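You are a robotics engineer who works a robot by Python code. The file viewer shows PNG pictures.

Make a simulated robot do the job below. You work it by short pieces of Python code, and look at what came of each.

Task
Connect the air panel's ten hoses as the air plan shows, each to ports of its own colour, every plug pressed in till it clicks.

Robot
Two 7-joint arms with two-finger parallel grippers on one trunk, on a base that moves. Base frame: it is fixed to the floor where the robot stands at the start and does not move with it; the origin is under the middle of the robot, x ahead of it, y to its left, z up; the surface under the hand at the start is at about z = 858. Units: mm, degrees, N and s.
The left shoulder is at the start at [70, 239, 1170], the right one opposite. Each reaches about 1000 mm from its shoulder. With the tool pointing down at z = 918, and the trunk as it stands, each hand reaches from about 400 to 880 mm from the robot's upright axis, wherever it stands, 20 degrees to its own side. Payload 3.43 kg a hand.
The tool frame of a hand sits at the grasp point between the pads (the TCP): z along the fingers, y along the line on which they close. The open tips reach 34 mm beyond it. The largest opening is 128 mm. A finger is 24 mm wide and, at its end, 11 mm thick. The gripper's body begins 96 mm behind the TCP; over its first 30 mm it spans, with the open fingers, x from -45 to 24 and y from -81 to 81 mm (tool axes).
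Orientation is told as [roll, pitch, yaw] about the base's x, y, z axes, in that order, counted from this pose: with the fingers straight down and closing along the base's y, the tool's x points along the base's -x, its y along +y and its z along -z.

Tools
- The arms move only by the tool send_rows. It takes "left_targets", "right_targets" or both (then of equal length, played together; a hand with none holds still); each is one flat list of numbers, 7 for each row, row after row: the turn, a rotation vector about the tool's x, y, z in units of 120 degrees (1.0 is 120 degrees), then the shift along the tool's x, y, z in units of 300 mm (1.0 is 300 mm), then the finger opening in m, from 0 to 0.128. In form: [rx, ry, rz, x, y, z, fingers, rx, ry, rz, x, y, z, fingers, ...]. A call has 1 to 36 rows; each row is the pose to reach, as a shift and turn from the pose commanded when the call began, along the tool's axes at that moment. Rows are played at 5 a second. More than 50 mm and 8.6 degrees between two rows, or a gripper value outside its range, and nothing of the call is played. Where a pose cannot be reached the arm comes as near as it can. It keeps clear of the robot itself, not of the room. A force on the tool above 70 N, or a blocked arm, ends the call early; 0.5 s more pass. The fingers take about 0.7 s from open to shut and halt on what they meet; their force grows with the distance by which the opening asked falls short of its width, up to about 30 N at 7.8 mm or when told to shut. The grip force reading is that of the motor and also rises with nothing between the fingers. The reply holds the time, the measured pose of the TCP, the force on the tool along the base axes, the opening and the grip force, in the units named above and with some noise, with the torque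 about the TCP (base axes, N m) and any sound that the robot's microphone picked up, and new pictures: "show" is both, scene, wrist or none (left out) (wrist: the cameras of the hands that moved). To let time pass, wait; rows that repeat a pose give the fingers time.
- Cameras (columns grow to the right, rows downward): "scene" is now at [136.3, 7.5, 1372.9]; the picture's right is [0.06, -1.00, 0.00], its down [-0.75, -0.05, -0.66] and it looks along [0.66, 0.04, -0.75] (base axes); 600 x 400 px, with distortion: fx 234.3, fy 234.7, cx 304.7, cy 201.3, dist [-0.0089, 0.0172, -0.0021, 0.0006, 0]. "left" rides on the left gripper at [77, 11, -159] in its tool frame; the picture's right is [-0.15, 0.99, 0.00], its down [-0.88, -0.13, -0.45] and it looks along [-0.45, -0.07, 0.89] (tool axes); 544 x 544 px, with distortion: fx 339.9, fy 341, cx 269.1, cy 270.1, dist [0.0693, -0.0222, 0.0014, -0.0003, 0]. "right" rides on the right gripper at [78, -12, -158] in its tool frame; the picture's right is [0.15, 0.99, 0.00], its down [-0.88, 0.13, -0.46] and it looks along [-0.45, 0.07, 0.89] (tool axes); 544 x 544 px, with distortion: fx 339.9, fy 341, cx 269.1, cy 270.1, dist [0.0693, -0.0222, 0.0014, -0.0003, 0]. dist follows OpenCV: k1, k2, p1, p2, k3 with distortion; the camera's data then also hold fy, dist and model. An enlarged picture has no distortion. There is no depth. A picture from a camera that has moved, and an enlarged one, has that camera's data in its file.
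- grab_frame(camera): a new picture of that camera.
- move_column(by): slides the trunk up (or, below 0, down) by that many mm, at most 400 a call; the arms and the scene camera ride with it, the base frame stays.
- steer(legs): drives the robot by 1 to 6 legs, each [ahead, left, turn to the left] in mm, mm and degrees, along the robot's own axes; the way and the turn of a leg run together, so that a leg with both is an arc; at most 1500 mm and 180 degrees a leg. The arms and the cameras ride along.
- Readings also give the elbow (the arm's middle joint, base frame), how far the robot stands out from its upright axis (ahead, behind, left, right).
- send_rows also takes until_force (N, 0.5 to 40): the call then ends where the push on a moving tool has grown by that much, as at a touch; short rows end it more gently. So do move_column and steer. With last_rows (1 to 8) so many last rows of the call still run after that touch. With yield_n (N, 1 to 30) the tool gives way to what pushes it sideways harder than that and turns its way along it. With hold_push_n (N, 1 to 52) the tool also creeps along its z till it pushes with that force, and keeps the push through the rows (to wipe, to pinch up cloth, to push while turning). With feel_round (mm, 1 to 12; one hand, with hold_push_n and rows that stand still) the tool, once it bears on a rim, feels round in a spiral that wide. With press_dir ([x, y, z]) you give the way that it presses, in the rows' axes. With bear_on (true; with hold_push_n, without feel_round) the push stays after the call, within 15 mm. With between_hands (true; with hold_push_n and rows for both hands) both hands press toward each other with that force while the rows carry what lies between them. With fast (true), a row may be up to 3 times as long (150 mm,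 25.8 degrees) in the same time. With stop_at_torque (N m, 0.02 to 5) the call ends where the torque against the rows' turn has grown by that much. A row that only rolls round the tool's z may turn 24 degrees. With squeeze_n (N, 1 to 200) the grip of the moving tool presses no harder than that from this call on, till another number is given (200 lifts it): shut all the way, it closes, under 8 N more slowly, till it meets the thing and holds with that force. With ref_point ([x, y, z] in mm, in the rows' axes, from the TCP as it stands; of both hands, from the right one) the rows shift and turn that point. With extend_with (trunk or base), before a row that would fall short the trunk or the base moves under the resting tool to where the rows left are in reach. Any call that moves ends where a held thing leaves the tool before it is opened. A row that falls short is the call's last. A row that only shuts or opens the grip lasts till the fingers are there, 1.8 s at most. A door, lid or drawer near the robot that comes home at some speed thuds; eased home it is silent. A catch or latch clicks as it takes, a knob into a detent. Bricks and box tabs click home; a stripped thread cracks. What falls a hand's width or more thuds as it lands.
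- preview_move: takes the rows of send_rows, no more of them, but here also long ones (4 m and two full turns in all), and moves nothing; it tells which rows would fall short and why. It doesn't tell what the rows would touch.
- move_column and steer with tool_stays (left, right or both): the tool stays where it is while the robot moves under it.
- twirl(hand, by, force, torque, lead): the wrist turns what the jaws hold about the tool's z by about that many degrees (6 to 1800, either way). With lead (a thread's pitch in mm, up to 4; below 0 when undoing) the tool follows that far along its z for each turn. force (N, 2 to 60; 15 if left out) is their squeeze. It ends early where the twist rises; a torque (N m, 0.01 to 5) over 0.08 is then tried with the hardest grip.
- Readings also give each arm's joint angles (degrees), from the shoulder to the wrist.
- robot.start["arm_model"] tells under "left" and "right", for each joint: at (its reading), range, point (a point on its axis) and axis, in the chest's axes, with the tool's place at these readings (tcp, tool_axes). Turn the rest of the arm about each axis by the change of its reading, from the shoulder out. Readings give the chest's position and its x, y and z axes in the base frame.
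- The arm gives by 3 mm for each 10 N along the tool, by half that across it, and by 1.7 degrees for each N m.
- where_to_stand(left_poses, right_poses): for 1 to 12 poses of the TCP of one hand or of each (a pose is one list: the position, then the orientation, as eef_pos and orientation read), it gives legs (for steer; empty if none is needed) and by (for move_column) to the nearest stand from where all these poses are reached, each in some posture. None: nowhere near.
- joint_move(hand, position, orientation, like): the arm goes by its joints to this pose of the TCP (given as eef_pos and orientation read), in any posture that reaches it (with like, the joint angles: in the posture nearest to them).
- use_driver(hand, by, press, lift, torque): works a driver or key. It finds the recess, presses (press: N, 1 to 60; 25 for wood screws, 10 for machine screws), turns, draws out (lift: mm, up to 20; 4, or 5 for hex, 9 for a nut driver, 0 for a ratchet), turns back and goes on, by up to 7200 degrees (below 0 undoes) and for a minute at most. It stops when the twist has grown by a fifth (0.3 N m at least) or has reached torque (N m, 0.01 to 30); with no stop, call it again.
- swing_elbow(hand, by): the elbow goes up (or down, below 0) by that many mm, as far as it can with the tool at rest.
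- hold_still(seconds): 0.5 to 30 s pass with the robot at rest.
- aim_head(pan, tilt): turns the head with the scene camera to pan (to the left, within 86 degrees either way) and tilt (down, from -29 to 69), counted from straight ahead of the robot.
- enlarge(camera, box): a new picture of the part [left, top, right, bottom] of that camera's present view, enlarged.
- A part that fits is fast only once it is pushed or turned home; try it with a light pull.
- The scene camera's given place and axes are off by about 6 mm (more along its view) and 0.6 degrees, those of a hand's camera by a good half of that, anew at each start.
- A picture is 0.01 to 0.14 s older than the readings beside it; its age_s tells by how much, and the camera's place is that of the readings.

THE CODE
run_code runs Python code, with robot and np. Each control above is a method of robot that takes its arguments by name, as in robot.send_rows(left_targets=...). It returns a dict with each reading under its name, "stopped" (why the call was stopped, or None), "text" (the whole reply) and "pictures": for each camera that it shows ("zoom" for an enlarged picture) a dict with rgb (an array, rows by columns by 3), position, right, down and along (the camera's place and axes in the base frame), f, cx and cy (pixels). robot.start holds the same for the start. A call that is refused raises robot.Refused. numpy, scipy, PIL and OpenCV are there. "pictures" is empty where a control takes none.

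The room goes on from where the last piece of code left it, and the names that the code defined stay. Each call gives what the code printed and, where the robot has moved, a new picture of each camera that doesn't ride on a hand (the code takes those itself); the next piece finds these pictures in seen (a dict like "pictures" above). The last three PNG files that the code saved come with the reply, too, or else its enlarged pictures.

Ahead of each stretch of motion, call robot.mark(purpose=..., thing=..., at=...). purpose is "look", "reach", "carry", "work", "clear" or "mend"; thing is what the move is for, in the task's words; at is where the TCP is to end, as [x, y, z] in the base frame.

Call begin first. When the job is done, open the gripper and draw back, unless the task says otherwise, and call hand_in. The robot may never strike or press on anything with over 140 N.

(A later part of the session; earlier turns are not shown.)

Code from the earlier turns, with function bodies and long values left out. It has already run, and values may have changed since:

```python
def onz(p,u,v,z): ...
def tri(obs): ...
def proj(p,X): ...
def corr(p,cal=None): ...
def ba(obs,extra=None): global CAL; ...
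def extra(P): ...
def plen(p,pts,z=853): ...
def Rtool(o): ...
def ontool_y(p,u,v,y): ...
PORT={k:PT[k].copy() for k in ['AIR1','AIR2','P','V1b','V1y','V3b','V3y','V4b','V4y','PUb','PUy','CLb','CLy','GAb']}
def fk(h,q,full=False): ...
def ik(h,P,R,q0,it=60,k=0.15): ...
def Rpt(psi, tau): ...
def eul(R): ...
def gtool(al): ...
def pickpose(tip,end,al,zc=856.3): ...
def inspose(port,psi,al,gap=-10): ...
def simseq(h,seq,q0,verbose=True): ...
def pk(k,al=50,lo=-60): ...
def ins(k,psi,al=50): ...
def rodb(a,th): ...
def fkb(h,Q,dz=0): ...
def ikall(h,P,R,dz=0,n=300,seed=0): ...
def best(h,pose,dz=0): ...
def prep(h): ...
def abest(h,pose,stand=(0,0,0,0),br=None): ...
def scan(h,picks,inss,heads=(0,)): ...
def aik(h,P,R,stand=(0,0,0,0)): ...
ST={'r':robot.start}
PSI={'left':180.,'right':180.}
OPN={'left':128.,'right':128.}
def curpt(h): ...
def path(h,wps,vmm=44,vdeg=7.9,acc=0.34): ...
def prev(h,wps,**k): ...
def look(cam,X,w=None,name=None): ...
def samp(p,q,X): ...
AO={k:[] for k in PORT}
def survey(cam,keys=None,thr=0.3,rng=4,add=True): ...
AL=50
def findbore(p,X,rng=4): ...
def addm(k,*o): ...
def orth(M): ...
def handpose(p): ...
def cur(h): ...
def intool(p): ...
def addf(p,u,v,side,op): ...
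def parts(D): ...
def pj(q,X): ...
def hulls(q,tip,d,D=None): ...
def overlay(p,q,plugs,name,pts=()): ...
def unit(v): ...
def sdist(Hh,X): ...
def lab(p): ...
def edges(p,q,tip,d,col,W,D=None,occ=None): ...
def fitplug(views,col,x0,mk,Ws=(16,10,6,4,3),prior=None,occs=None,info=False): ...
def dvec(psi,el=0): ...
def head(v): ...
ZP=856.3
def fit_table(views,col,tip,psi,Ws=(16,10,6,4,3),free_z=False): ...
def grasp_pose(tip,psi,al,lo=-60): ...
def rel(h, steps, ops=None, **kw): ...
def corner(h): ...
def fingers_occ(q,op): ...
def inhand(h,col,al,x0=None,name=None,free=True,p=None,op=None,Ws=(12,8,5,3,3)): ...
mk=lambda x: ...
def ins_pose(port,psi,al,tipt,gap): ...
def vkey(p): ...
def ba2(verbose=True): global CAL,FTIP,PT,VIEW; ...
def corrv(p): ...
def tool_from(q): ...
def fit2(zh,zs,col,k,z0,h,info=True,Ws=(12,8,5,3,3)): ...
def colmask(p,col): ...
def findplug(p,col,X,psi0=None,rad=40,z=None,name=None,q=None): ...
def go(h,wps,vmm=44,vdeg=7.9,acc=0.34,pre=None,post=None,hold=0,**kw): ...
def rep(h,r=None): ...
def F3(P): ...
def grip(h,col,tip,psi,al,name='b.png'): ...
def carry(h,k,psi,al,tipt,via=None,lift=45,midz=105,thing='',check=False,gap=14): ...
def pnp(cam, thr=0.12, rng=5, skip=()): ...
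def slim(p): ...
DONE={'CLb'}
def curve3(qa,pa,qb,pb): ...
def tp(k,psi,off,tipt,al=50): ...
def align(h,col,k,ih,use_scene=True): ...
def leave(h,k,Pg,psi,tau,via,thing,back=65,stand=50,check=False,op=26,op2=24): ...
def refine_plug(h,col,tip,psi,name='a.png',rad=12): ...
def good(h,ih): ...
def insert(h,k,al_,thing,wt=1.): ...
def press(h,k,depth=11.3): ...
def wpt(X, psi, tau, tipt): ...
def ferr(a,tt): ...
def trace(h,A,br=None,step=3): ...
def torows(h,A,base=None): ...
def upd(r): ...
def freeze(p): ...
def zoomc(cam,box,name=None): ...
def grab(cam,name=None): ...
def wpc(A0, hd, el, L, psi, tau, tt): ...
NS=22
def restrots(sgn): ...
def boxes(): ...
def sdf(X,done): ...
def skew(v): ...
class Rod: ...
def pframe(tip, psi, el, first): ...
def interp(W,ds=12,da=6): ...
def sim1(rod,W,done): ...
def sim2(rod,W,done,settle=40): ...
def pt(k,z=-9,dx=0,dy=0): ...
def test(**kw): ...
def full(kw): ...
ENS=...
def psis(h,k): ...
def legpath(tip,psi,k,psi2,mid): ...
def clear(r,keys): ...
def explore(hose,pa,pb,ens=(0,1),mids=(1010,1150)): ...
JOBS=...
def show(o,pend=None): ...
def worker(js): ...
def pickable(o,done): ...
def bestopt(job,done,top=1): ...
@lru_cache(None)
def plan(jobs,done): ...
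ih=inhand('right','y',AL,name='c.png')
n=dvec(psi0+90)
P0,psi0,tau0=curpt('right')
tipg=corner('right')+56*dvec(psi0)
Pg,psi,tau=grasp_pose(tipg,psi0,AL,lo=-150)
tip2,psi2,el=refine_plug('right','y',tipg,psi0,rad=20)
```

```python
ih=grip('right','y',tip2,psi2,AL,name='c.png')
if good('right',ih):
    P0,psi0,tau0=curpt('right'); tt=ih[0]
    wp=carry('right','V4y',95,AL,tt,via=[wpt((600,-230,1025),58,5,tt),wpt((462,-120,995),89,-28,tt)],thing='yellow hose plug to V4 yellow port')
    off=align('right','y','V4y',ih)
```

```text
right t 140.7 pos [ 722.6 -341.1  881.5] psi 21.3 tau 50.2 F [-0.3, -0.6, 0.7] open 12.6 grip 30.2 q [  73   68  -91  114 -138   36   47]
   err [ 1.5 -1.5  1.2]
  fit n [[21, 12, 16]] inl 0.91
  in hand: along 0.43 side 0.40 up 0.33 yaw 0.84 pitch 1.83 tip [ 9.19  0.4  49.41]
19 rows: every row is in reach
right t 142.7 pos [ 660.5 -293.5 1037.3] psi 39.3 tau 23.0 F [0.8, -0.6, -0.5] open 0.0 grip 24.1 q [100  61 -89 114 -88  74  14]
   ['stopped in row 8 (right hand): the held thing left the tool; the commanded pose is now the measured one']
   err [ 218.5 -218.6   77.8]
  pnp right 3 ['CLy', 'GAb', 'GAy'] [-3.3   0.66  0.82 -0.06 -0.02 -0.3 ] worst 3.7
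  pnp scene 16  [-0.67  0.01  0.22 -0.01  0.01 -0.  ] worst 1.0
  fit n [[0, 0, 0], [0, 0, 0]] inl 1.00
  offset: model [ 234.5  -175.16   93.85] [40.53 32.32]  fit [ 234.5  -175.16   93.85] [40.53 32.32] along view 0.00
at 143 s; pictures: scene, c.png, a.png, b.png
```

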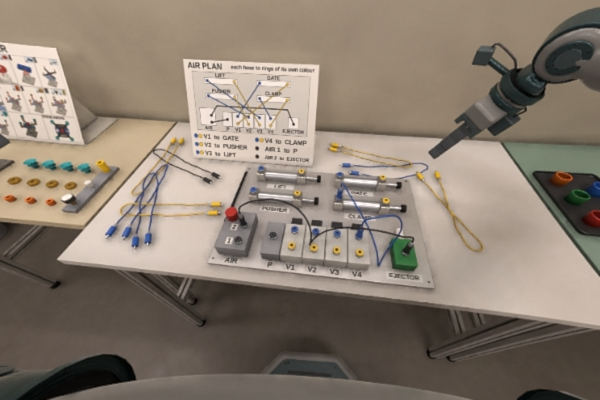

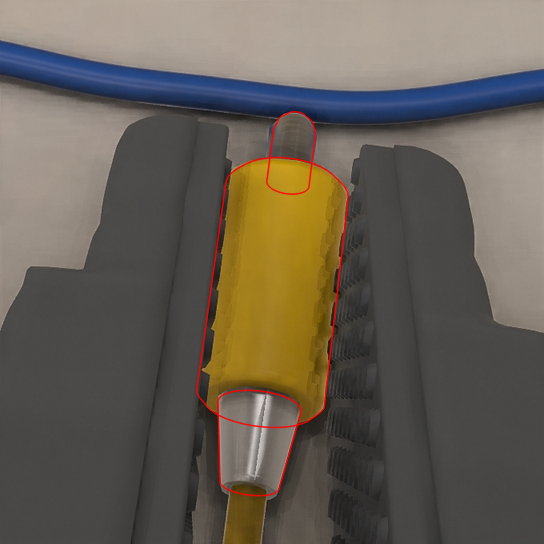

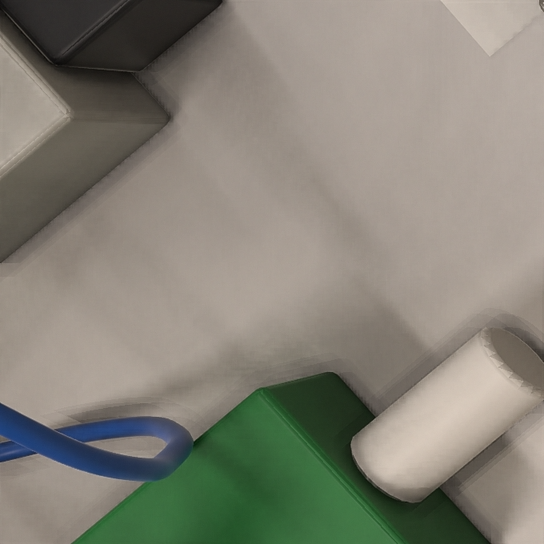

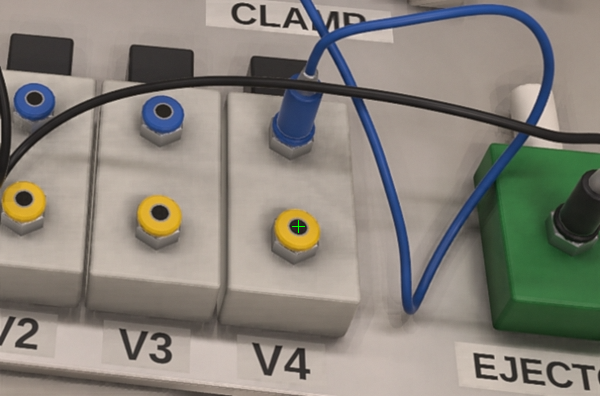

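```python
for k in AO: AO[k]=[o for o in AO[k] if vkey(o[0])!=vkey(grab('right'))]
zq=zoomc('scene',[385,145,505,225],'a.png')
tip,psi=findplug(zq,'y',np.array([740,-332,ZP]),20,rad=25,name='b.png')
grab('right','c.png')
```

```text
fit n [[16, 68, 10]] inl 0.96
  plug tip [ 772.3 -321.4  856.3] psi 17.1 score 360
at 143 s; pictures: a.png, b.png, c.png
```

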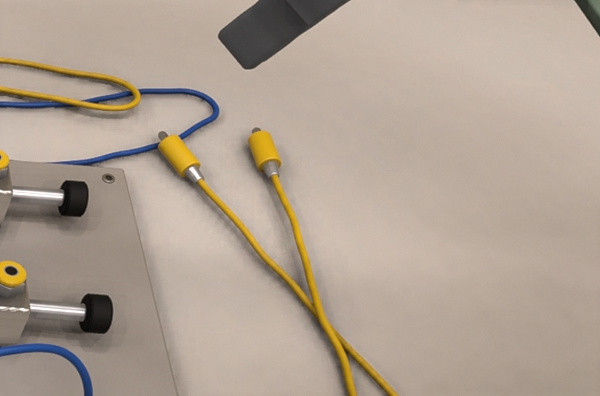

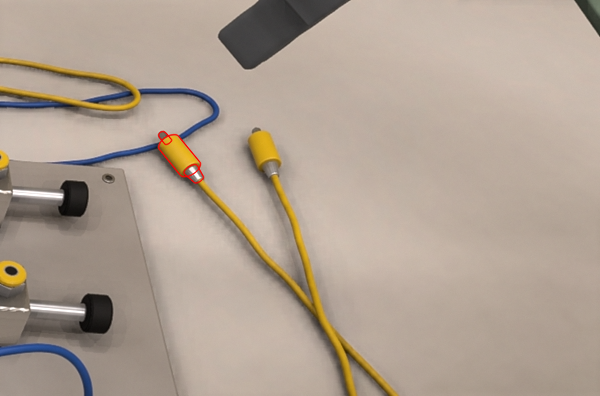

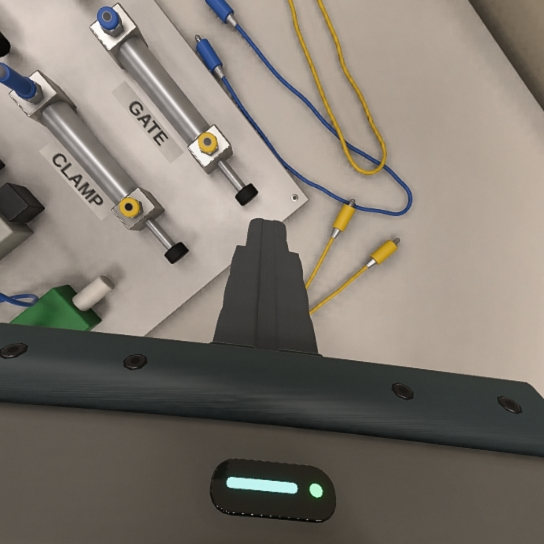

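```python
tip,psi=findplug(zq,'y',onz(corr(zq),264,150,ZP),-10,rad=15)
Pg,psi,tau=grasp_pose(tip,psi,AL,lo=-150)
wp=[(Pg+[0,0,40],psi,tau,25)]
robot.mark(purpose='mend',thing='yellow hose plug (V4 to CLAMP) after the slip',at=F3(Pg))
go('right',wp)
tip2,psi2,el=refine_plug('right','y',tip,psi)
def grip(h,col,tip,psi,al,name='b.png',dz=-1.2,free=True):
    Pg,psi,tau=grasp_pose(tip,psi,al,lo=PSI[h]-180)
    go(h,[(Pg+[0,0,dz],psi,tau)],vmm=20,post=0)
    return inhand(h,col,al,name=name,free=free)
ih=grip('right','y',tip2,psi2,AL,name='c.png')
```

```text
fit n [[12, 66, 7]] inl 0.98
  plug tip [ 779.7 -385.   856.3] psi -2.3 score 357
right t 145.0 pos [ 738.1 -386.   921.8] psi -2.4 tau 50.8 F [0.3, 0.1, 0.4] open 24.7 grip 0.1 q [  76   66  -89  118 -149   57   73]
   err [ 1.7 -2.8  0.5]
  fit n [[19, 73, 16]] inl 0.99
  plug tip [ 780.3 -384.4  856.3] psi -1.8 score 364
  refined [ 780.5 -384.4   -1.8] z 855.9 free fit z 855.3 el 0.4
right t 147.0 pos [ 736.5 -380.4  880.6] psi -2.0 tau 50.1 F [-1.5, 0.6, 3.5] open 12.6 grip 30.3 q [  72   65  -91  116 -154   55   75]
   err [-0.6  2.7  0.9]
  fit n [[21, 12, 14]] inl 1.00
  in hand: along 0.06 side 0.14 up 1.81 yaw 0.34 pitch -0.11 tip [10.09  0.14 48.17]
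at 147 s; pictures: scene, a.png, c.png
```

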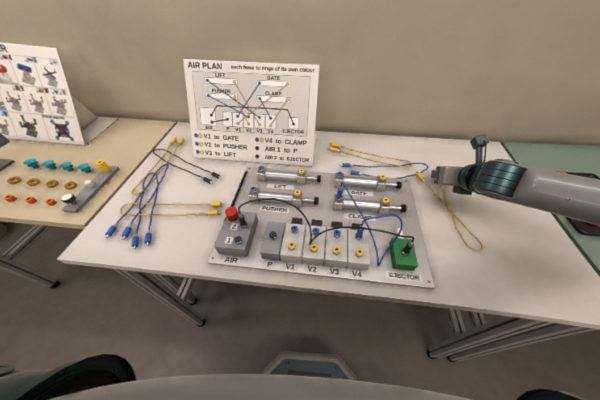

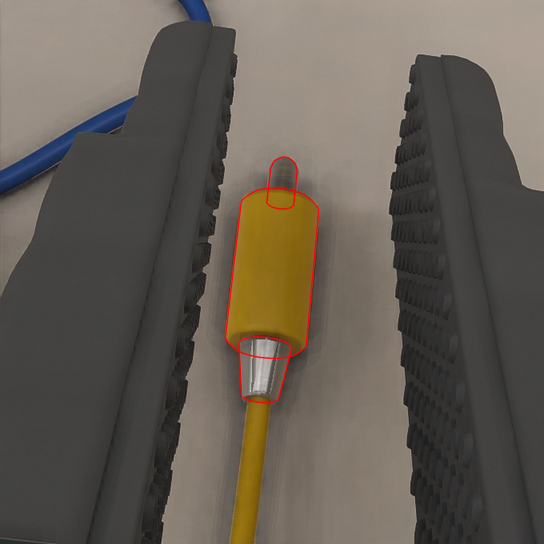

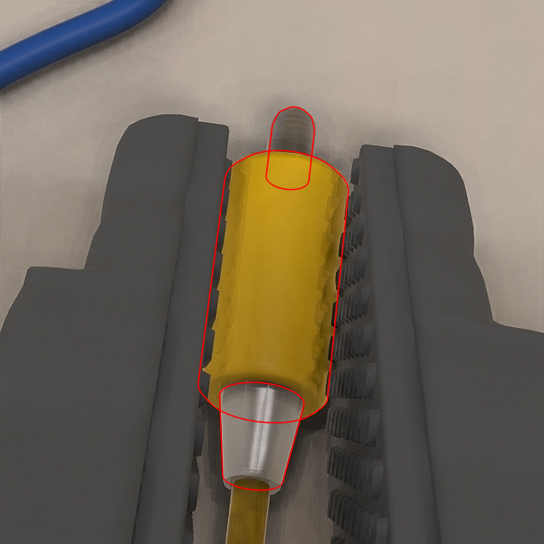

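```python
P0,psi0,tau0=curpt('right'); tt=ih[0]
wp=carry('right','V4y',95,AL,tt,via=[wpt((610,-260,1025),50,5,tt),wpt((462,-122,995),88,-28,tt)],thing='yellow hose plug to V4 yellow port')
if not ST['r']['stopped']:
    inhand('right','y',AL)
    off=align('right','y','V4y',ih)
```

```text
21 rows: every row is in reach
right t 152.6 pos [444.  -77.4 957.6] psi 94.8 tau -39.8 F [0.2, -0.1, -0.2] open 12.6 grip 29.7 q [ 108    0 -112  122  -71   99   20]
   err [ 1.6 -1.  -1.5]
  fit n [[21, 12, 16]] inl 0.77
  in hand: along 1.02 side 0.39 up 0.84 yaw 0.68 pitch 2.88 tip [ 9.97  0.39 49.53]
  pnp right 5 ['V3b', 'V3y', 'V4y', 'CLy', 'V2b'] [-0.72  1.54  0.71 -0.01 -0.03  0.01] worst 1.5
  pnp scene 8  [-0.02  0.16  0.16  0.   -0.    0.01] worst 0.5
  fit n [[21, 11, 14], [0, 24, 3]] inl 0.83
  offset: model [ 0.87 -1.24 14.28] [0.3  0.15]  fit [ 1.06 -1.35 14.  ] [0.64 0.78] along view -0.27
at 153 s; pictures: scene, a.png, b.png
```

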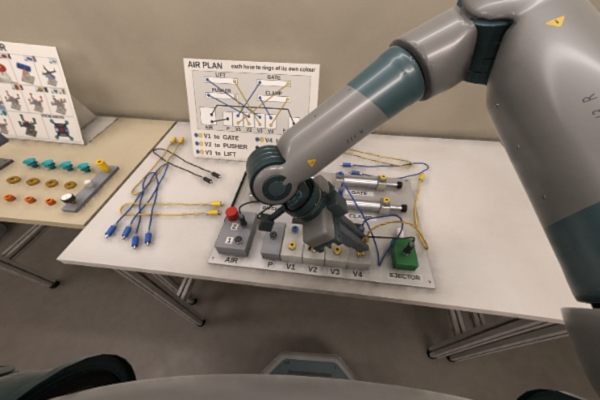

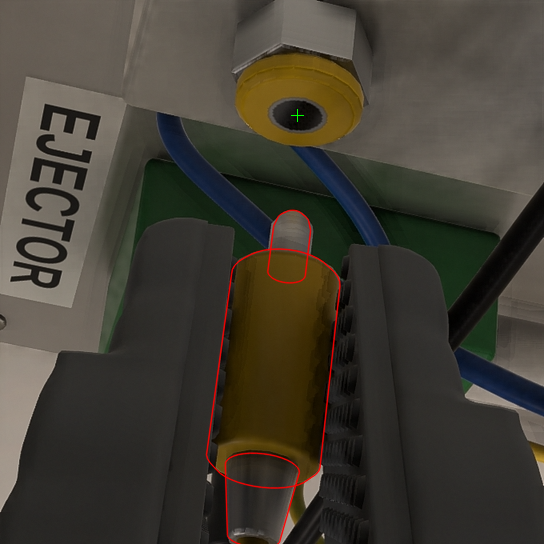

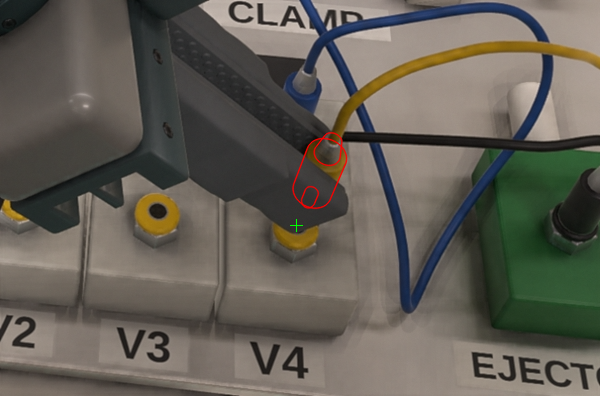

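```python
ok=insert('right','V4y',off,'yellow hose plug into V4 yellow port')
zq=zoomc('scene',[375,150,495,270],'a.png')
tip,psi=findplug(zq,'y',onz(corr(grab('scene')),421,178,ZP),None,rad=40,name='b.png')
```

```text
right t 154.6 pos [441.7 -75.6 940.8] psi 94.6 tau -40.3 F [-3.9, -2.1, 5.8] open 12.6 grip 30.2 q [ 106   -1 -114  121  -72   99   21]
right t 156.2 pos [443.2 -75.1 933.8] psi 94.6 tau -40.9 F [-1.9, -3.3, 18.5] open 12.6 grip 30.6 q [ 106   -2 -114  121  -73   99   21]
   ['heard: snap']
right t 157.1 pos [442.6 -75.1 934. ] psi 94.6 tau -40.2 F [-3.0, -2.7, -3.1] open 12.6 grip 30.2 q [ 106   -1 -114  121  -73   98   21]
  fit n [[0, 61, 2]] inl 1.00
  plug tip [ 766.5 -336.8  856.3] psi 334.4 score 351
at 157 s; pictures: scene, c.png, a.png, b.png
```

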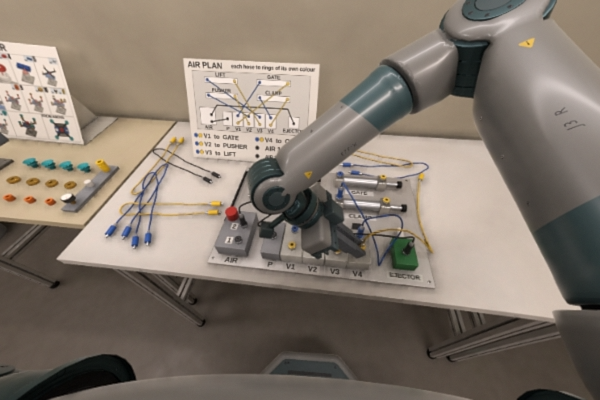

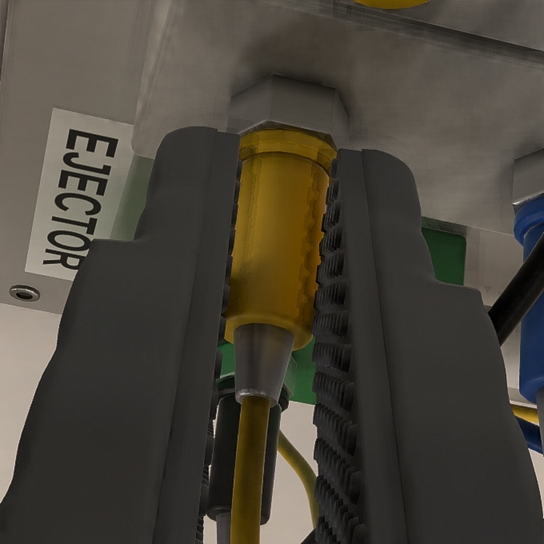

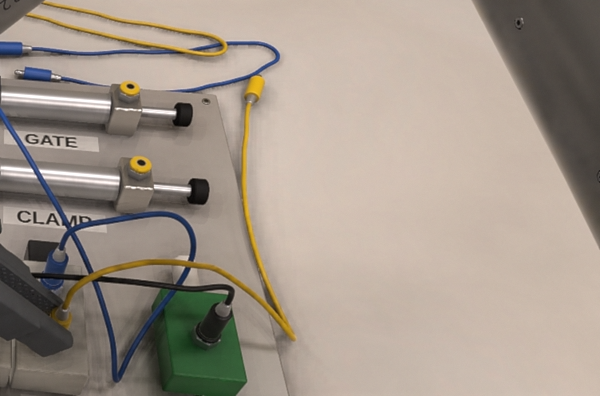

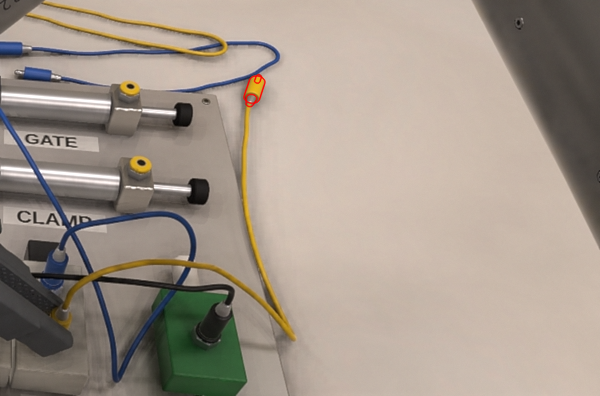

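```python
Pg,psi,tau=grasp_pose(tip,psi,AL,lo=-150)
wp=leave('right','V4y',Pg,psi,tau,[(np.array([540,-120,1085.]),55,-5),(np.array([680,-285,1020.]),-8,38)],'other plug of the yellow hose (V4 to CLAMP)',stand=45)
tip2,psi2,el=refine_plug('right','y',tip,psi)
```

```text
23 rows: every row is in reach
right t 163.7 pos [ 728.1 -319.7  929.7] psi -25.4 tau 50.0 F [0.0, -0.3, 0.1] open 24.8 grip 0.1 q [  98   47 -116  120 -146   83  111]
   err [ 0.7 -1.6  3.3]
  fit n [[15, 72, 16]] inl 1.00
  plug tip [ 767.2 -337.4  856.3] psi -25.9 score 369
  refined [ 767.4 -337.5  -25.8] z 855.6 free fit z 855.0 el 0.4
at 164 s; pictures: scene, a.png
```

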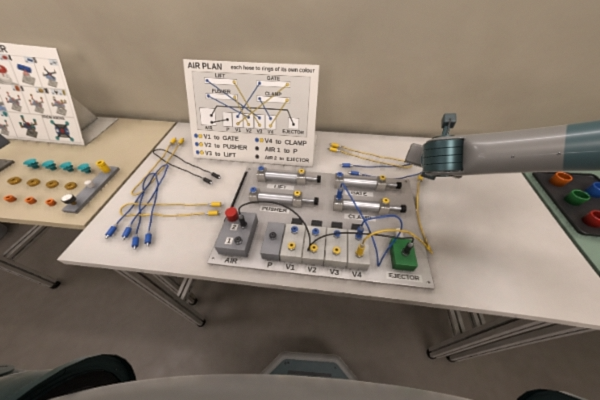

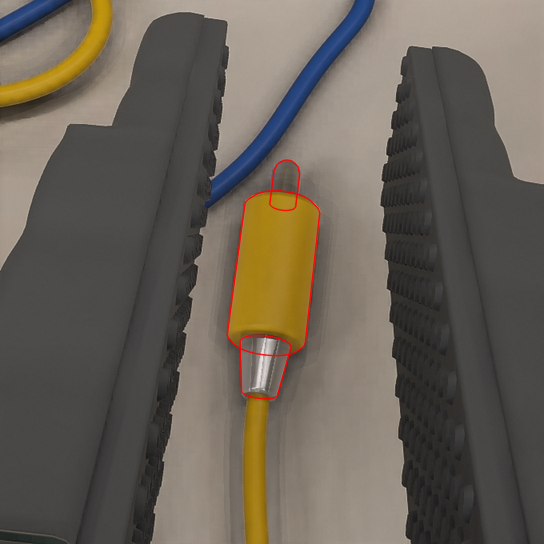

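```python
def grip(h,col,tip,psi,al,name='b.png',dz=-1.2,free=True,op=None):
    Pg,psi,tau=grasp_pose(tip,psi,al,lo=PSI[h]-180)
    go(h,[(Pg+[0,0,dz],psi,tau,op or OPN[h])],vmm=20,post=0)
    return inhand(h,col,al,name=name,free=free)
def good(h,ih,col='y'): return 11.5<ST['r'][h+'_opening']<14 and abs(ih[2][0])<4 and {'y':.7,'b':-.2,'k':-1}[col]<ih[2][2]<4 and abs(ih[2][4])<5 and ST['r'][h+'_force'][2]<12
ih=grip('right','y',tip2,psi2,AL,name='c.png',op=20)
if good('right',ih):
    tt=ih[0]
    wp=carry('right','CLy',-35,AL,tt,midz=75,thing='yellow hose plug to CLAMP yellow port')
    if not ST['r']['stopped']: off=align('right','y','CLy',ih)
```

```text
right t 165.6 pos [ 729.3 -318.5  880.6] psi -25.9 tau 50.4 F [-0.1, 0.5, -0.7] open 12.5 grip 30.0 q [  93   45 -118  117 -151   82  115]
   err [0.8 0.2 1.2]
  fit n [[16, 11, 14]] inl 0.89
  in hand: along -1.87 side 0.09 up 0.11 yaw 0.21 pitch -0.95 tip [ 7.55  0.09 47.79]
at 166 s; pictures: scene, c.png
```

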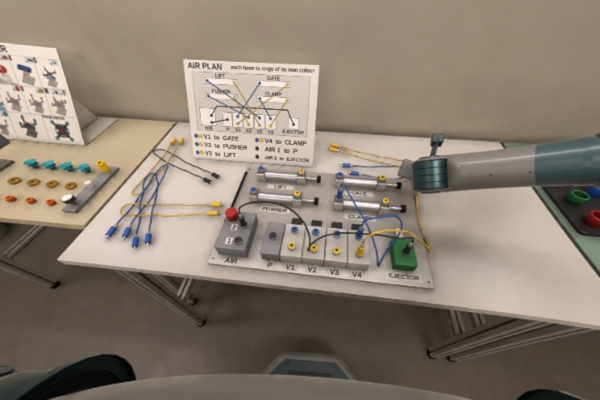

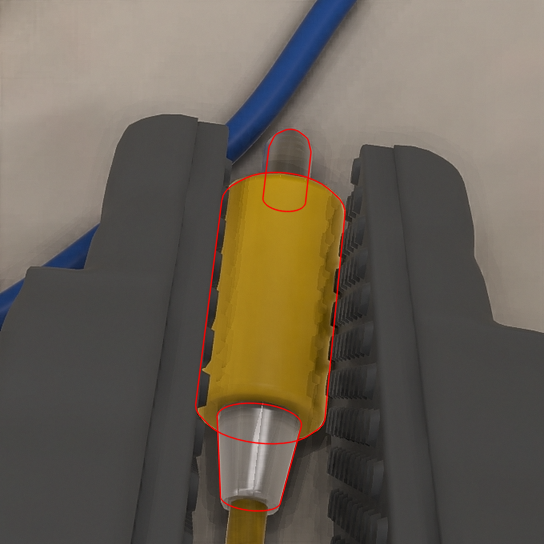

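```python
dh=dvec(curpt('right')[1]); s=-1.8*dh+[0,0,-2.5]
r=rel('right',[[0,0,0],s,s,s],ops=[18,18,18,0])
ih=inhand('right','y',AL,name='c.png')
def grip(h,col,tip,psi,al,name='b.png',dz=-2.4,free=True,op=None):
    Pg,psi,tau=grasp_pose(tip,psi,al,lo=PSI[h]-180)
    go(h,[(Pg+[0,0,dz]-0.6*dvec(psi),psi,tau,op or OPN[h])],vmm=18,post=0)
    return inhand(h,col,al,name=name,free=free)
if good('right',ih):
    tt=ih[0]
    wp=carry('right','CLy',-35,AL,tt,midz=75,thing='yellow hose plug to CLAMP yellow port')
    if not ST['r']['stopped']: off=align('right','y','CLy',ih)
```

```text
right t 167.4 pos [ 728.8 -316.9  879. ] psi -26.1 tau 50.4 F [0.4, -1.7, 3.7] open 12.6 grip 30.3 q [  92   45 -118  117 -151   82  115]
  fit n [[17, 10, 14]] inl 1.00
  in hand: along -1.67 side 0.09 up 1.57 yaw 0.61 pitch -0.24 tip [ 8.8   0.09 47.  ]
15 rows: every row is in reach
right t 171.0 pos [ 621.1 -194.5  958. ] psi -34.7 tau -40.2 F [0.2, 0.0, 0.1] open 12.5 grip 30.1 q [ 91  40 -98  83 -49  92  76]
   err [-0.7  2.4 -1.4]
  pnp right 6 ['V1b', 'V1y', 'PUy', 'CLy', 'GAy', 'V2b'] [ 0.8   0.49  1.12  0.07 -0.    0.04] worst 1.1
  pnp scene 14  [ 0.08  0.    0.12 -0.01 -0.01  0.01] worst 0.5
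  fit n [[18, 12, 14], [13, 46, 6]] inl 0.86
  offset: model [-1.31  1.7  13.06] [-0.62 -0.2 ]  fit [-1.8   2.15 12.53] [-0.16  0.09] along view -0.83
at 171 s; pictures: scene, c.png, a.png, b.png
```

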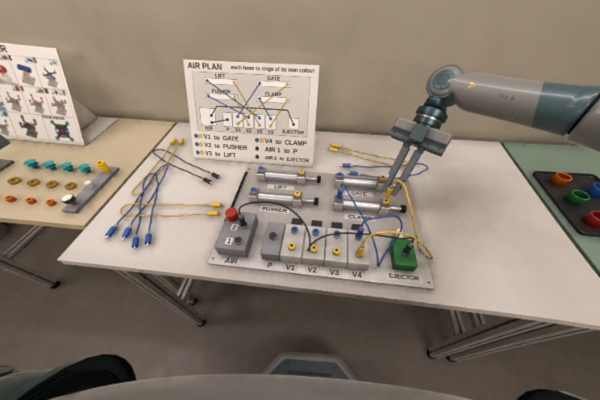

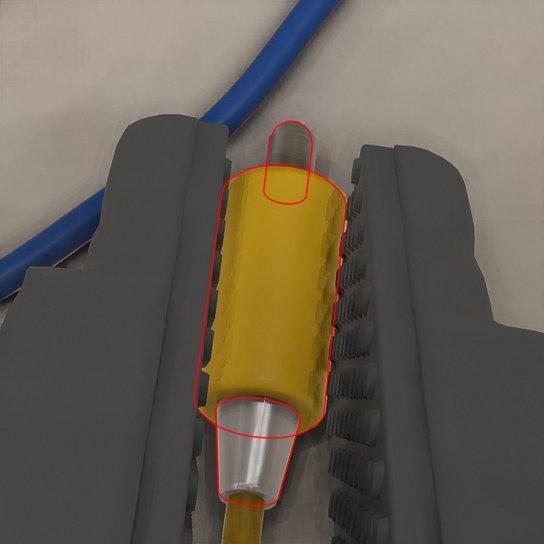

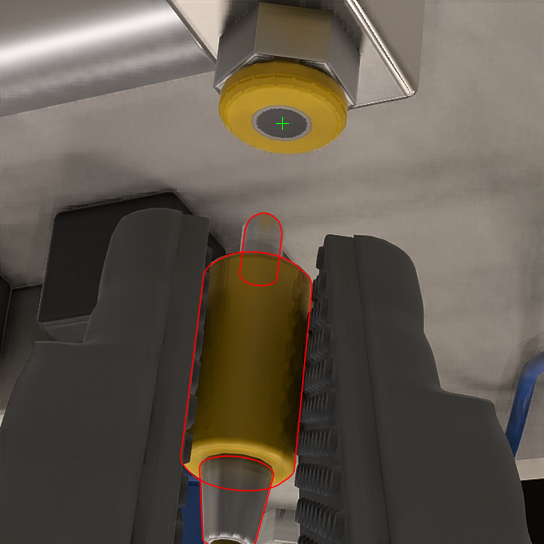

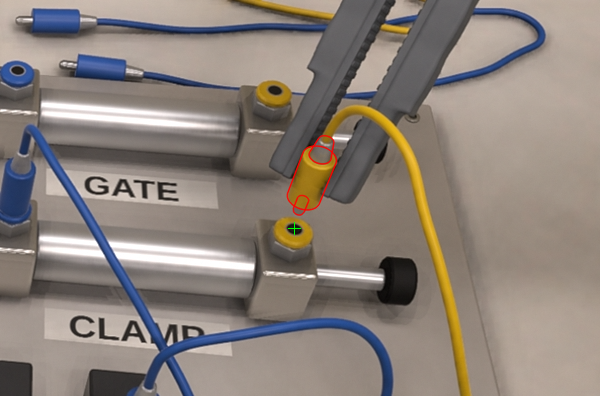

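```python
ok=insert('right','CLy',off,'yellow hose plug into CLAMP yellow port')
for bl in ((3,4),(10,11)):
    for ye in ((5,8),(6,7)):
        r=plan(tuple(JOBS[i] for i in (1,2,9)+bl+ye),frozenset(DONE)); print(round(r[0]),[(j[0],j[1],v) for j,v in r[1]])
for j in [JOBS[1],JOBS[10],JOBS[4],JOBS[9]]:
    for v,o in bestopt(j,set(DONE),4): print(round(v),end=' '); show(o,[k for k in PORT if k not in DONE])
zl=zoomc('left',[190,160,370,380],'a.png'); zs=zoomc('scene',[95,130,235,255],'b.png')
```

```text
right t 173.0 pos [ 621.9 -198.7  941.8] psi -34.9 tau -40.4 F [0.1, 3.4, 3.7] open 12.5 grip 30.3 q [ 90  40 -98  82 -50  92  75]
right t 174.8 pos [ 622.6 -197.9  933.3] psi -34.9 tau -40.7 F [-0.7, 1.1, 15.7] open 12.5 grip 30.1 q [ 89  39 -98  82 -50  92  74]
   ['heard: snap']
right t 175.6 pos [ 622.5 -198.2  934.7] psi -34.8 tau -40.2 F [-1.3, 3.4, -3.3] open 12.5 grip 30.0 q [ 89  40 -98  82 -50  91  75]
-127 [('kA', 'AIR1', 35), ('bB', 'V3b', 19), ('bA', 'V2b', 34), ('bC', 'V1b', 44), ('yA', 'V3y', 26), ('yB', 'V2y', 44), ('yC', 'V1y', 44)]
-197 [('kA', 'AIR1', 35), ('bB', 'V3b', 19), ('bA', 'V2b', 34), ('yA', 'V2y', 12), ('bC', 'V1b', 44), ('yC', 'V1y', 44), ('yB', 'V3y', 45)]
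-75 [('kA', 'AIR1', 35), ('bB', 'V2b', 32), ('bA', 'V3b', 35), ('bC', 'V1b', 44), ('yA', 'V3y', 26), ('yB', 'V2y', 44), ('yC', 'V1y', 44)]
-145 [('kA', 'AIR1', 35), ('bB', 'V2b', 32), ('bA', 'V3b', 35), ('yA', 'V2y', 12), ('bC', 'V1b', 44), ('yC', 'V1y', 44), ('yB', 'V3y', 45)]
8 bC L GAb 140 -> V1b -10 1150 own 172 free [([817, -44, 852], 71), ([807, -22, 853], 75)] hp [[507, -162, 993], [497, -159, 948]] [('V2b', 10), ('V3b', 11), ('V2y', 32)]
6 bC L GAb 140 -> V1b -70 1150 own 5 free [([817, -44, 852], 71), ([807, -22, 853], 75)] hp [[658, 102, 859], [501, 32, 887]] [('PUy', 15), ('V2b', 27), ('P', 30)]
3 bC L GAb 140 -> V1b -10 1010 own 99 free [([817, -44, 852], 71), ([807, -22, 853], 75)] hp [[507, -162, 993], [508, -162, 995]] [('V2b', 4), ('V3b', 24), ('V1y', 46)]
3 bC L GAb 140 -> V1b -70 1010 own 99 free [([817, -44, 852], 71), ([807, -22, 853], 75)] hp [[508, -157, 1022], [505, -160, 987]] [('V2b', 4), ('V3b', 15), ('V2y', 39)]
32 bB R PUb 70 -> V2b 50 1150 own 135 free [([497, 480, 852], 111), ([524, 416, 852], 108)] hp [[684, -2, 859], [702, -20, 900]] [('LIy', 33), ('GAb', 36), ('PUy', 41)]
30 bB R PUb 70 -> V2b 95 1150 own 127 free [([497, 480, 852], 111), ([524, 416, 852], 108)] hp [[680, 3, 858], [703, -14, 895]] [('LIy', 32), ('PUy', 40), ('GAb', 45)]
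16 bB R PUb 140 -> V2b 95 1150 own 99 free [([511, 462, 852], 138), ([558, 386, 852], 127)] hp [[720, -24, 981], [716, -26, 933]] [('LIy', 25), ('GAb', 26), ('V2y', 46)]
16 bB R PUb 70 -> V2b 50 1010 own 86 free [([497, 480, 852], 111), ([524, 416, 852], 108)] hp [[483, 100, 844], [647, -3, 845]] [('V1y', 17), ('V2y', 23), ('PUy', 23)]
19 bB L LIb 210 -> V3b 0 1010 own 139 free [([513, 505, 852], 132), ([555, 459, 852], 146)] hp [[564, 96, 857], [579, 86, 861]] [('V2b', 20), ('PUy', 24), ('V1b', 38)]
18 bB L LIb 210 -> V3b 0 1150 own 127 free [([513, 505, 852], 132), ([555, 459, 852], 146)] hp [[562, 85, 853], [573, 80, 867]] [('V2b', 19), ('PUy', 26), ('V1b', 37)]
15 bB L LIb 210 -> V3b 50 1010 own 145 free [([513, 505, 852], 132), ([555, 459, 852], 146)] hp [[551, 110, 859], [561, 107, 870]] [('V2b', 15), ('V1b', 30), ('PUy', 39)]
14 bB L LIb 210 -> V3b 50 1150 own 99 free [([513, 505, 852], 132), ([555, 459, 852], 146)] hp [[551, 110, 859], [527, 139, 918]] [('V2b', 15), ('V1b', 30), ('PUb', 41)]
35 kA L AIR1 90 -> P 30 1150 own 152 free [([618, 376, 852], 99), ([580, 323, 854], 116)] hp [[282, 94, 871], [290, 51, 898]] [('V1y', 37), ('V1b', 54), ('V2y', 84)]
33 kA R AIR1 90 -> P 30 1150 own 69 free [([793, 133, 852], -21), ([603, 219, 833], 113)] hp [[344, 138, 817], [264, 96, 925]] [('V1y', 46), ('V1b', 54), ('V2y', 98)]
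31 kA L P 30 -> AIR1 30 1150 own 99 free [([660, 364, 852], 94), ([624, 322, 853], 97)] hp [[298, 42, 888], [303, 16, 973]] [('V1y', 33), ('V1b', 54), ('V2y', 81)]
21 kA L AIR1 30 -> P 30 1150 own 145 free [([639, 377, 852], 92), ([611, 326, 853], 74)] hp [[277, 116, 874], [277, 67, 908]] [('V1y', 39), ('V1b', 54), ('V2y', 88)]
at 176 s; pictures: scene, c.png, a.png, b.png
```

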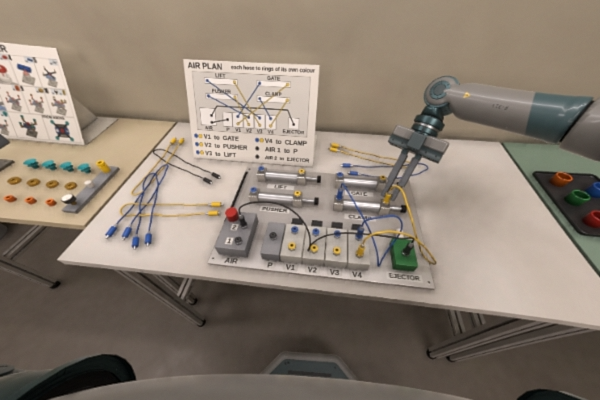

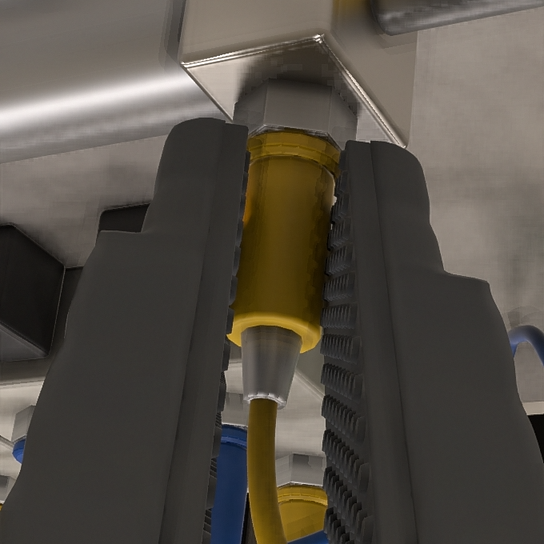

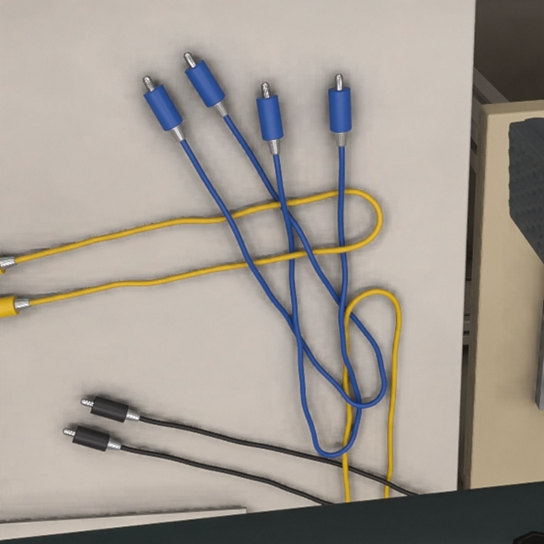

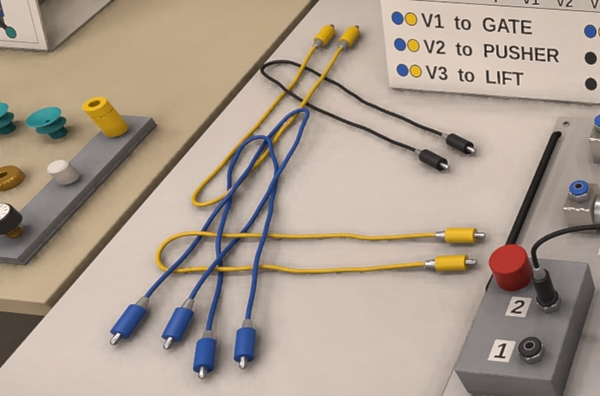

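```python
zl=zoomc('left',[255,225,345,315],'a.png'); zl2_=zoomc('left',[265,280,355,370],'b.png'); zs=zoomc('scene',[125,135,225,201],'c.png')
```

```text
at 176 s; pictures: a.png, b.png, c.png
```

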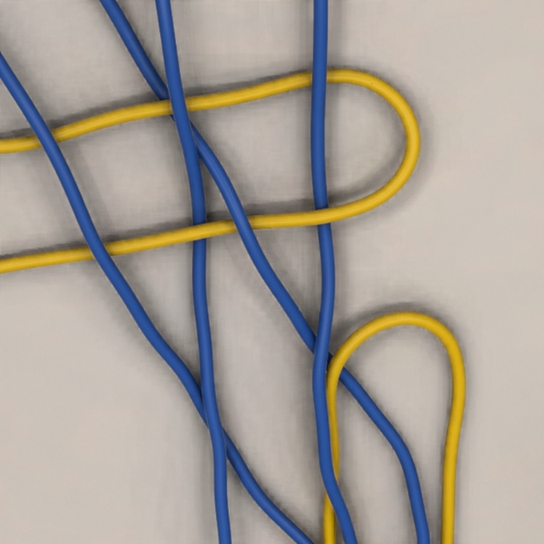

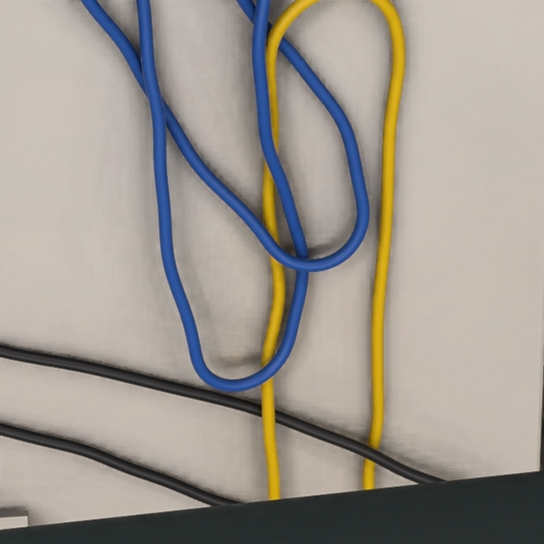

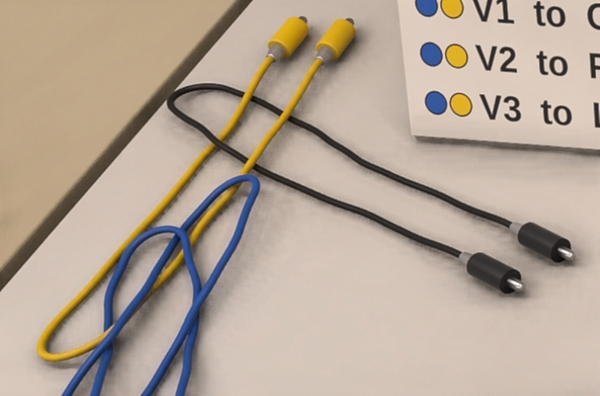

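```python
KA={}
for first,sg,t0,ps0 in (('L',1,(710,312),255),('R',-1,(686,332),243)):
  for k1,p1 in (('AIR1',90),('AIR1',45),('P',80)):
    for vn,via in (('direct',None),('front',[[640,290,905,235,-12],[520,300,950,180,-40]]),('out',[[630,320,905,215,-12],[480,380,950,160,-35],[440,270,975,120,-65]])):
        s=''; rods=[]
        for e in range(3):
            r=Rod(*pframe((*t0,ZP),243,0,True),sg,**ENS[e]); W=legpath((*t0,ZP),243,k1,p1,1000)
            if via: W=[W[0],[t0[0]-8,t0[1]-8,885,243,-3]]+via+W[3:]
            sim1(r,W+[pt(k1)+[p1,-90]],DONE|{k1}); rods.append(r); s+=f' {np.round(r.x[-1]+9*r.R[-1][:,0]).astype(int)} {head(r.R[-1][:,0]):.0f} hp{np.round(r.x[NS//2]).astype(int)};'
        KA[first,k1,p1,vn]=rods; print(first,k1,p1,vn,s)
```

```text
L AIR1 90 direct  [611 380 852] 101 hp[642  87 864]; [581 323 853] 89 hp[564  26 856]; [620 366 855] 100 hp[640  72 866];
L AIR1 90 front  [538  65 849] -97 hp[546 360 862]; [521  77 849] -115 hp[623 339 913]; [673 170 848] -30 hp[447 353 861];
L AIR1 90 out  [683 175 845] -32 hp[454 361 861]; [546  43 844] -95 hp[606 326 870]; [709 202 843] -4 hp[458 320 853];
L AIR1 45 direct  [638 377 852] 93 hp[607  83 859]; [603 333 853] 107 hp[630  44 884]; [628 363 855] 98 hp[608  69 853];
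L AIR1 45 front  [553  95 850] -92 hp[493 378 854]; [440 103 850] -167 hp[691 154 963]; [649 181 850] -45 hp[412 356 861];
L AIR1 45 out  [661 137 850] -41 hp[466 358 856]; [544  21 848] -95 hp[614 302 867]; [711 195 842] -7 hp[455 311 854];
L P 80 direct  [633 363 852] 114 hp[681  77 863]; [612 316 853] 101 hp[653  21 858]; [619 345 854] 131 hp[718  91 907];
L P 80 front  [613 104 849] -67 hp[410 295 854]; [467 178 842] 131 hp[581 -83 862]; [672 174 842] -25 hp[392 266 863];
L P 80 out  [656 139 847] -44 hp[409 292 854]; [512  25 841] -123 hp[648 262 927]; [714 199 848] -10 hp[426 264 863];
R AIR1 90 direct  [730  69 845] -57 hp[533 281 847]; [611 245 839] 110 hp[606   0 966]; [722 148 849] -67 hp[496 284 851];
R AIR1 90 front  [820 170 853] -19 hp[541 267 847]; [739  69 844] -52 hp[532 277 856]; [812 199 854] -18 hp[524 268 853];
R AIR1 90 out  [796 216 852] -9 hp[507 266 847]; [753 184 848] -19 hp[471 266 861]; [794 228 854] -9 hp[501 266 855];
R AIR1 45 direct  [651  43 842] -90 hp[534 283 848]; [602 255 841] 60 hp[480   0 892]; [647 238 846] 95 hp[564 -18 923];
R AIR1 45 front  [830 195 853] -18 hp[544 261 847]; [740  67 842] -50 hp[526 266 857]; [814 213 855] -14 hp[523 261 851];
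R AIR1 45 out  [799 213 852] -6 hp[508 255 849]; [750 153 849] -20 hp[472 248 869]; [794 227 854] -5 hp[499 259 852];
R P 80 direct  [598 183 850] 108 hp[576 -93 870]; [621 246 849] 101 hp[648 -37 888]; [712  92 841] -92 hp[541 257 850];
R P 80 front  [843 161 852] -1 hp[558 226 847]; [758  18 848] -50 hp[555 231 859]; [832 196 854] -18 hp[543 253 849];
R P 80 out  [800 211 852] -10 hp[511 262 849]; [765 177 845] -15 hp[479 246 865]; [784 250 854] -7 hp[490 254 851];
at 176 s; pictures: none, as the robot has not moved
```

```python
P0,psi0,tau0=curpt('right'); R0=cur('right')[1]; OPN['right']=26
wp=[(P0-R0[:,2]*65,psi0,tau0,26),(np.array([740,-330,1080.]),20,10,26)]
r=prev('right',wp)
if 'every row is in reach' in r['text']:
    robot.mark(purpose='clear',thing='yellow hose plug in CLAMP',at=F3(wp[-1][0])); go('right',wp,pre=26)
def fr(r): return f' {np.round(r.x[-1]+9*r.R[-1][:,0]).astype(int)} {head(r.R[-1][:,0]):.0f} hp{np.round(r.x[NS//2]).astype(int)};'
for first,sg,t0 in (('L',1,(710,312)),('R',-1,(686,332))):
  for k1,p1 in (('AIR1',90),):
    for vn,via in (('up',[[700,340,1100,235,-50],[580,280,1130,160,-75]]),('upback',[[720,400,1150,230,-60],[600,330,1200,150,-85],[490,220,1050,105,-88]]),('high',[[690,370,1150,235,-60],[620,400,1300,190,-85],[520,270,1130,120,-88]]),
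                   ('upfront',[[660,350,1080,215,-45],[540,380,1100,140,-70],[460,260,1020,100,-85]]),('upfront2',[[650,370,1020,200,-35],[500,400,1050,130,-60],[440,260,1000,95,-85]])):
        s=''; rods=[]
        for e in range(3):
            r=Rod(*pframe((*t0,ZP),243,0,True),sg,**ENS[e]); W=legpath((*t0,ZP),243,k1,p1,1000)
            W=[W[0],[t0[0]-4,t0[1]-4,895,243,-4]]+via+W[3:]
            sim1(r,W+[pt(k1)+[p1,-90]],DONE|{k1}); rods.append(r); s+=fr(r)
        KA[first,k1,p1,vn]=rods; print(first,k1,p1,vn,s)
```

```text
14 rows: every row is in reach
right t 180.2 pos [ 740.2 -331.1 1080.4] psi 19.8 tau 10.1 F [0.1, 0.1, -0.8] open 26.5 grip 0.0 q [ 111   48 -102   88  -80   85   20]
   err [ 0.2 -1.1  0.4]
L AIR1 90 up  [678 345 852] 63 hp[569  73 853]; [668 321 853] 60 hp[536  53 852]; [678 334 855] 60 hp[539  69 853];
L AIR1 90 upback  [688 349 852] 58 hp[573  81 852]; [684 347 852] 58 hp[555  79 853]; [683 334 854] 54 hp[539  74 853];
L AIR1 90 high  [658 420 852] 69 hp[599 134 852]; [666 367 852] 63 hp[561  88 852]; [663 387 854] 64 hp[566 106 853];
L AIR1 90 upfront  [675 294 852] -6 hp[387 360 857]; [649 319 853] 63 hp[565  36 855]; [683 298 854] -3 hp[389 328 862];
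L AIR1 90 upfront2  [627 238 838] -21 hp[350 333 843]; [522 285 850] 109 hp[554  -3 864]; [704 285 854] -1 hp[414 325 858];
R AIR1 90 up  [705 313 852] 45 hp[565  73 847]; [704 298 853] 43 hp[560  56 852]; [709 310 855] 41 hp[536  81 848];
R AIR1 90 upback  [696 312 853] 40 hp[543  78 846]; [701 311 852] 41 hp[559  69 851]; [713 315 854] 38 hp[537  89 848];
R AIR1 90 high  [633 347 852] 61 hp[555  75 846]; [655 339 852] 52 hp[553  73 852]; [667 358 854] 53 hp[549  95 848];
R AIR1 90 upfront  [748 232 839] -15 hp[464 254 847]; [725 221 849] -27 hp[450 311 851]; [745 278 854] -3 hp[455 242 862];
R AIR1 90 upfront2  [769 225 849] 0 hp[474 242 862]; [713 198 848] -30 hp[441 292 856]; [764 284 854] 6 hp[472 238 863];
at 180 s; pictures: scene
```

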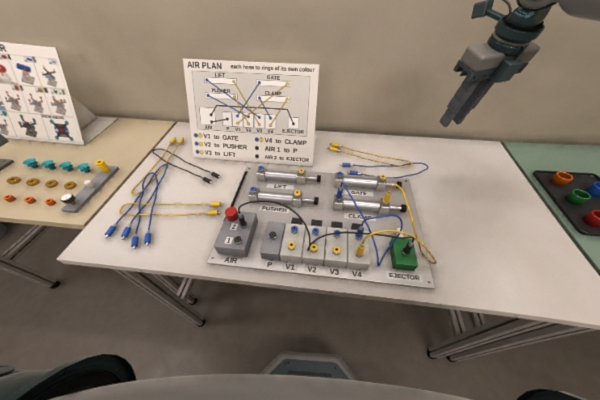

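```python
fl1=zoomc('left',[105,215,195,305],'a.png'); fl2=zoomc('left',[345,190,435,280],'b.png')
zl=zoomc('left',[280,285,340,345],'c.png')
survey('left',keys=[k for k in PORT if k not in DONE],thr=.12)
```

```text
left AIR1(-0.0,-0.4|0.05) P(0.1,-0.4|0.05) PUy(0.3,-0.2|0.01)
at 180 s; pictures: a.png, b.png, c.png
```

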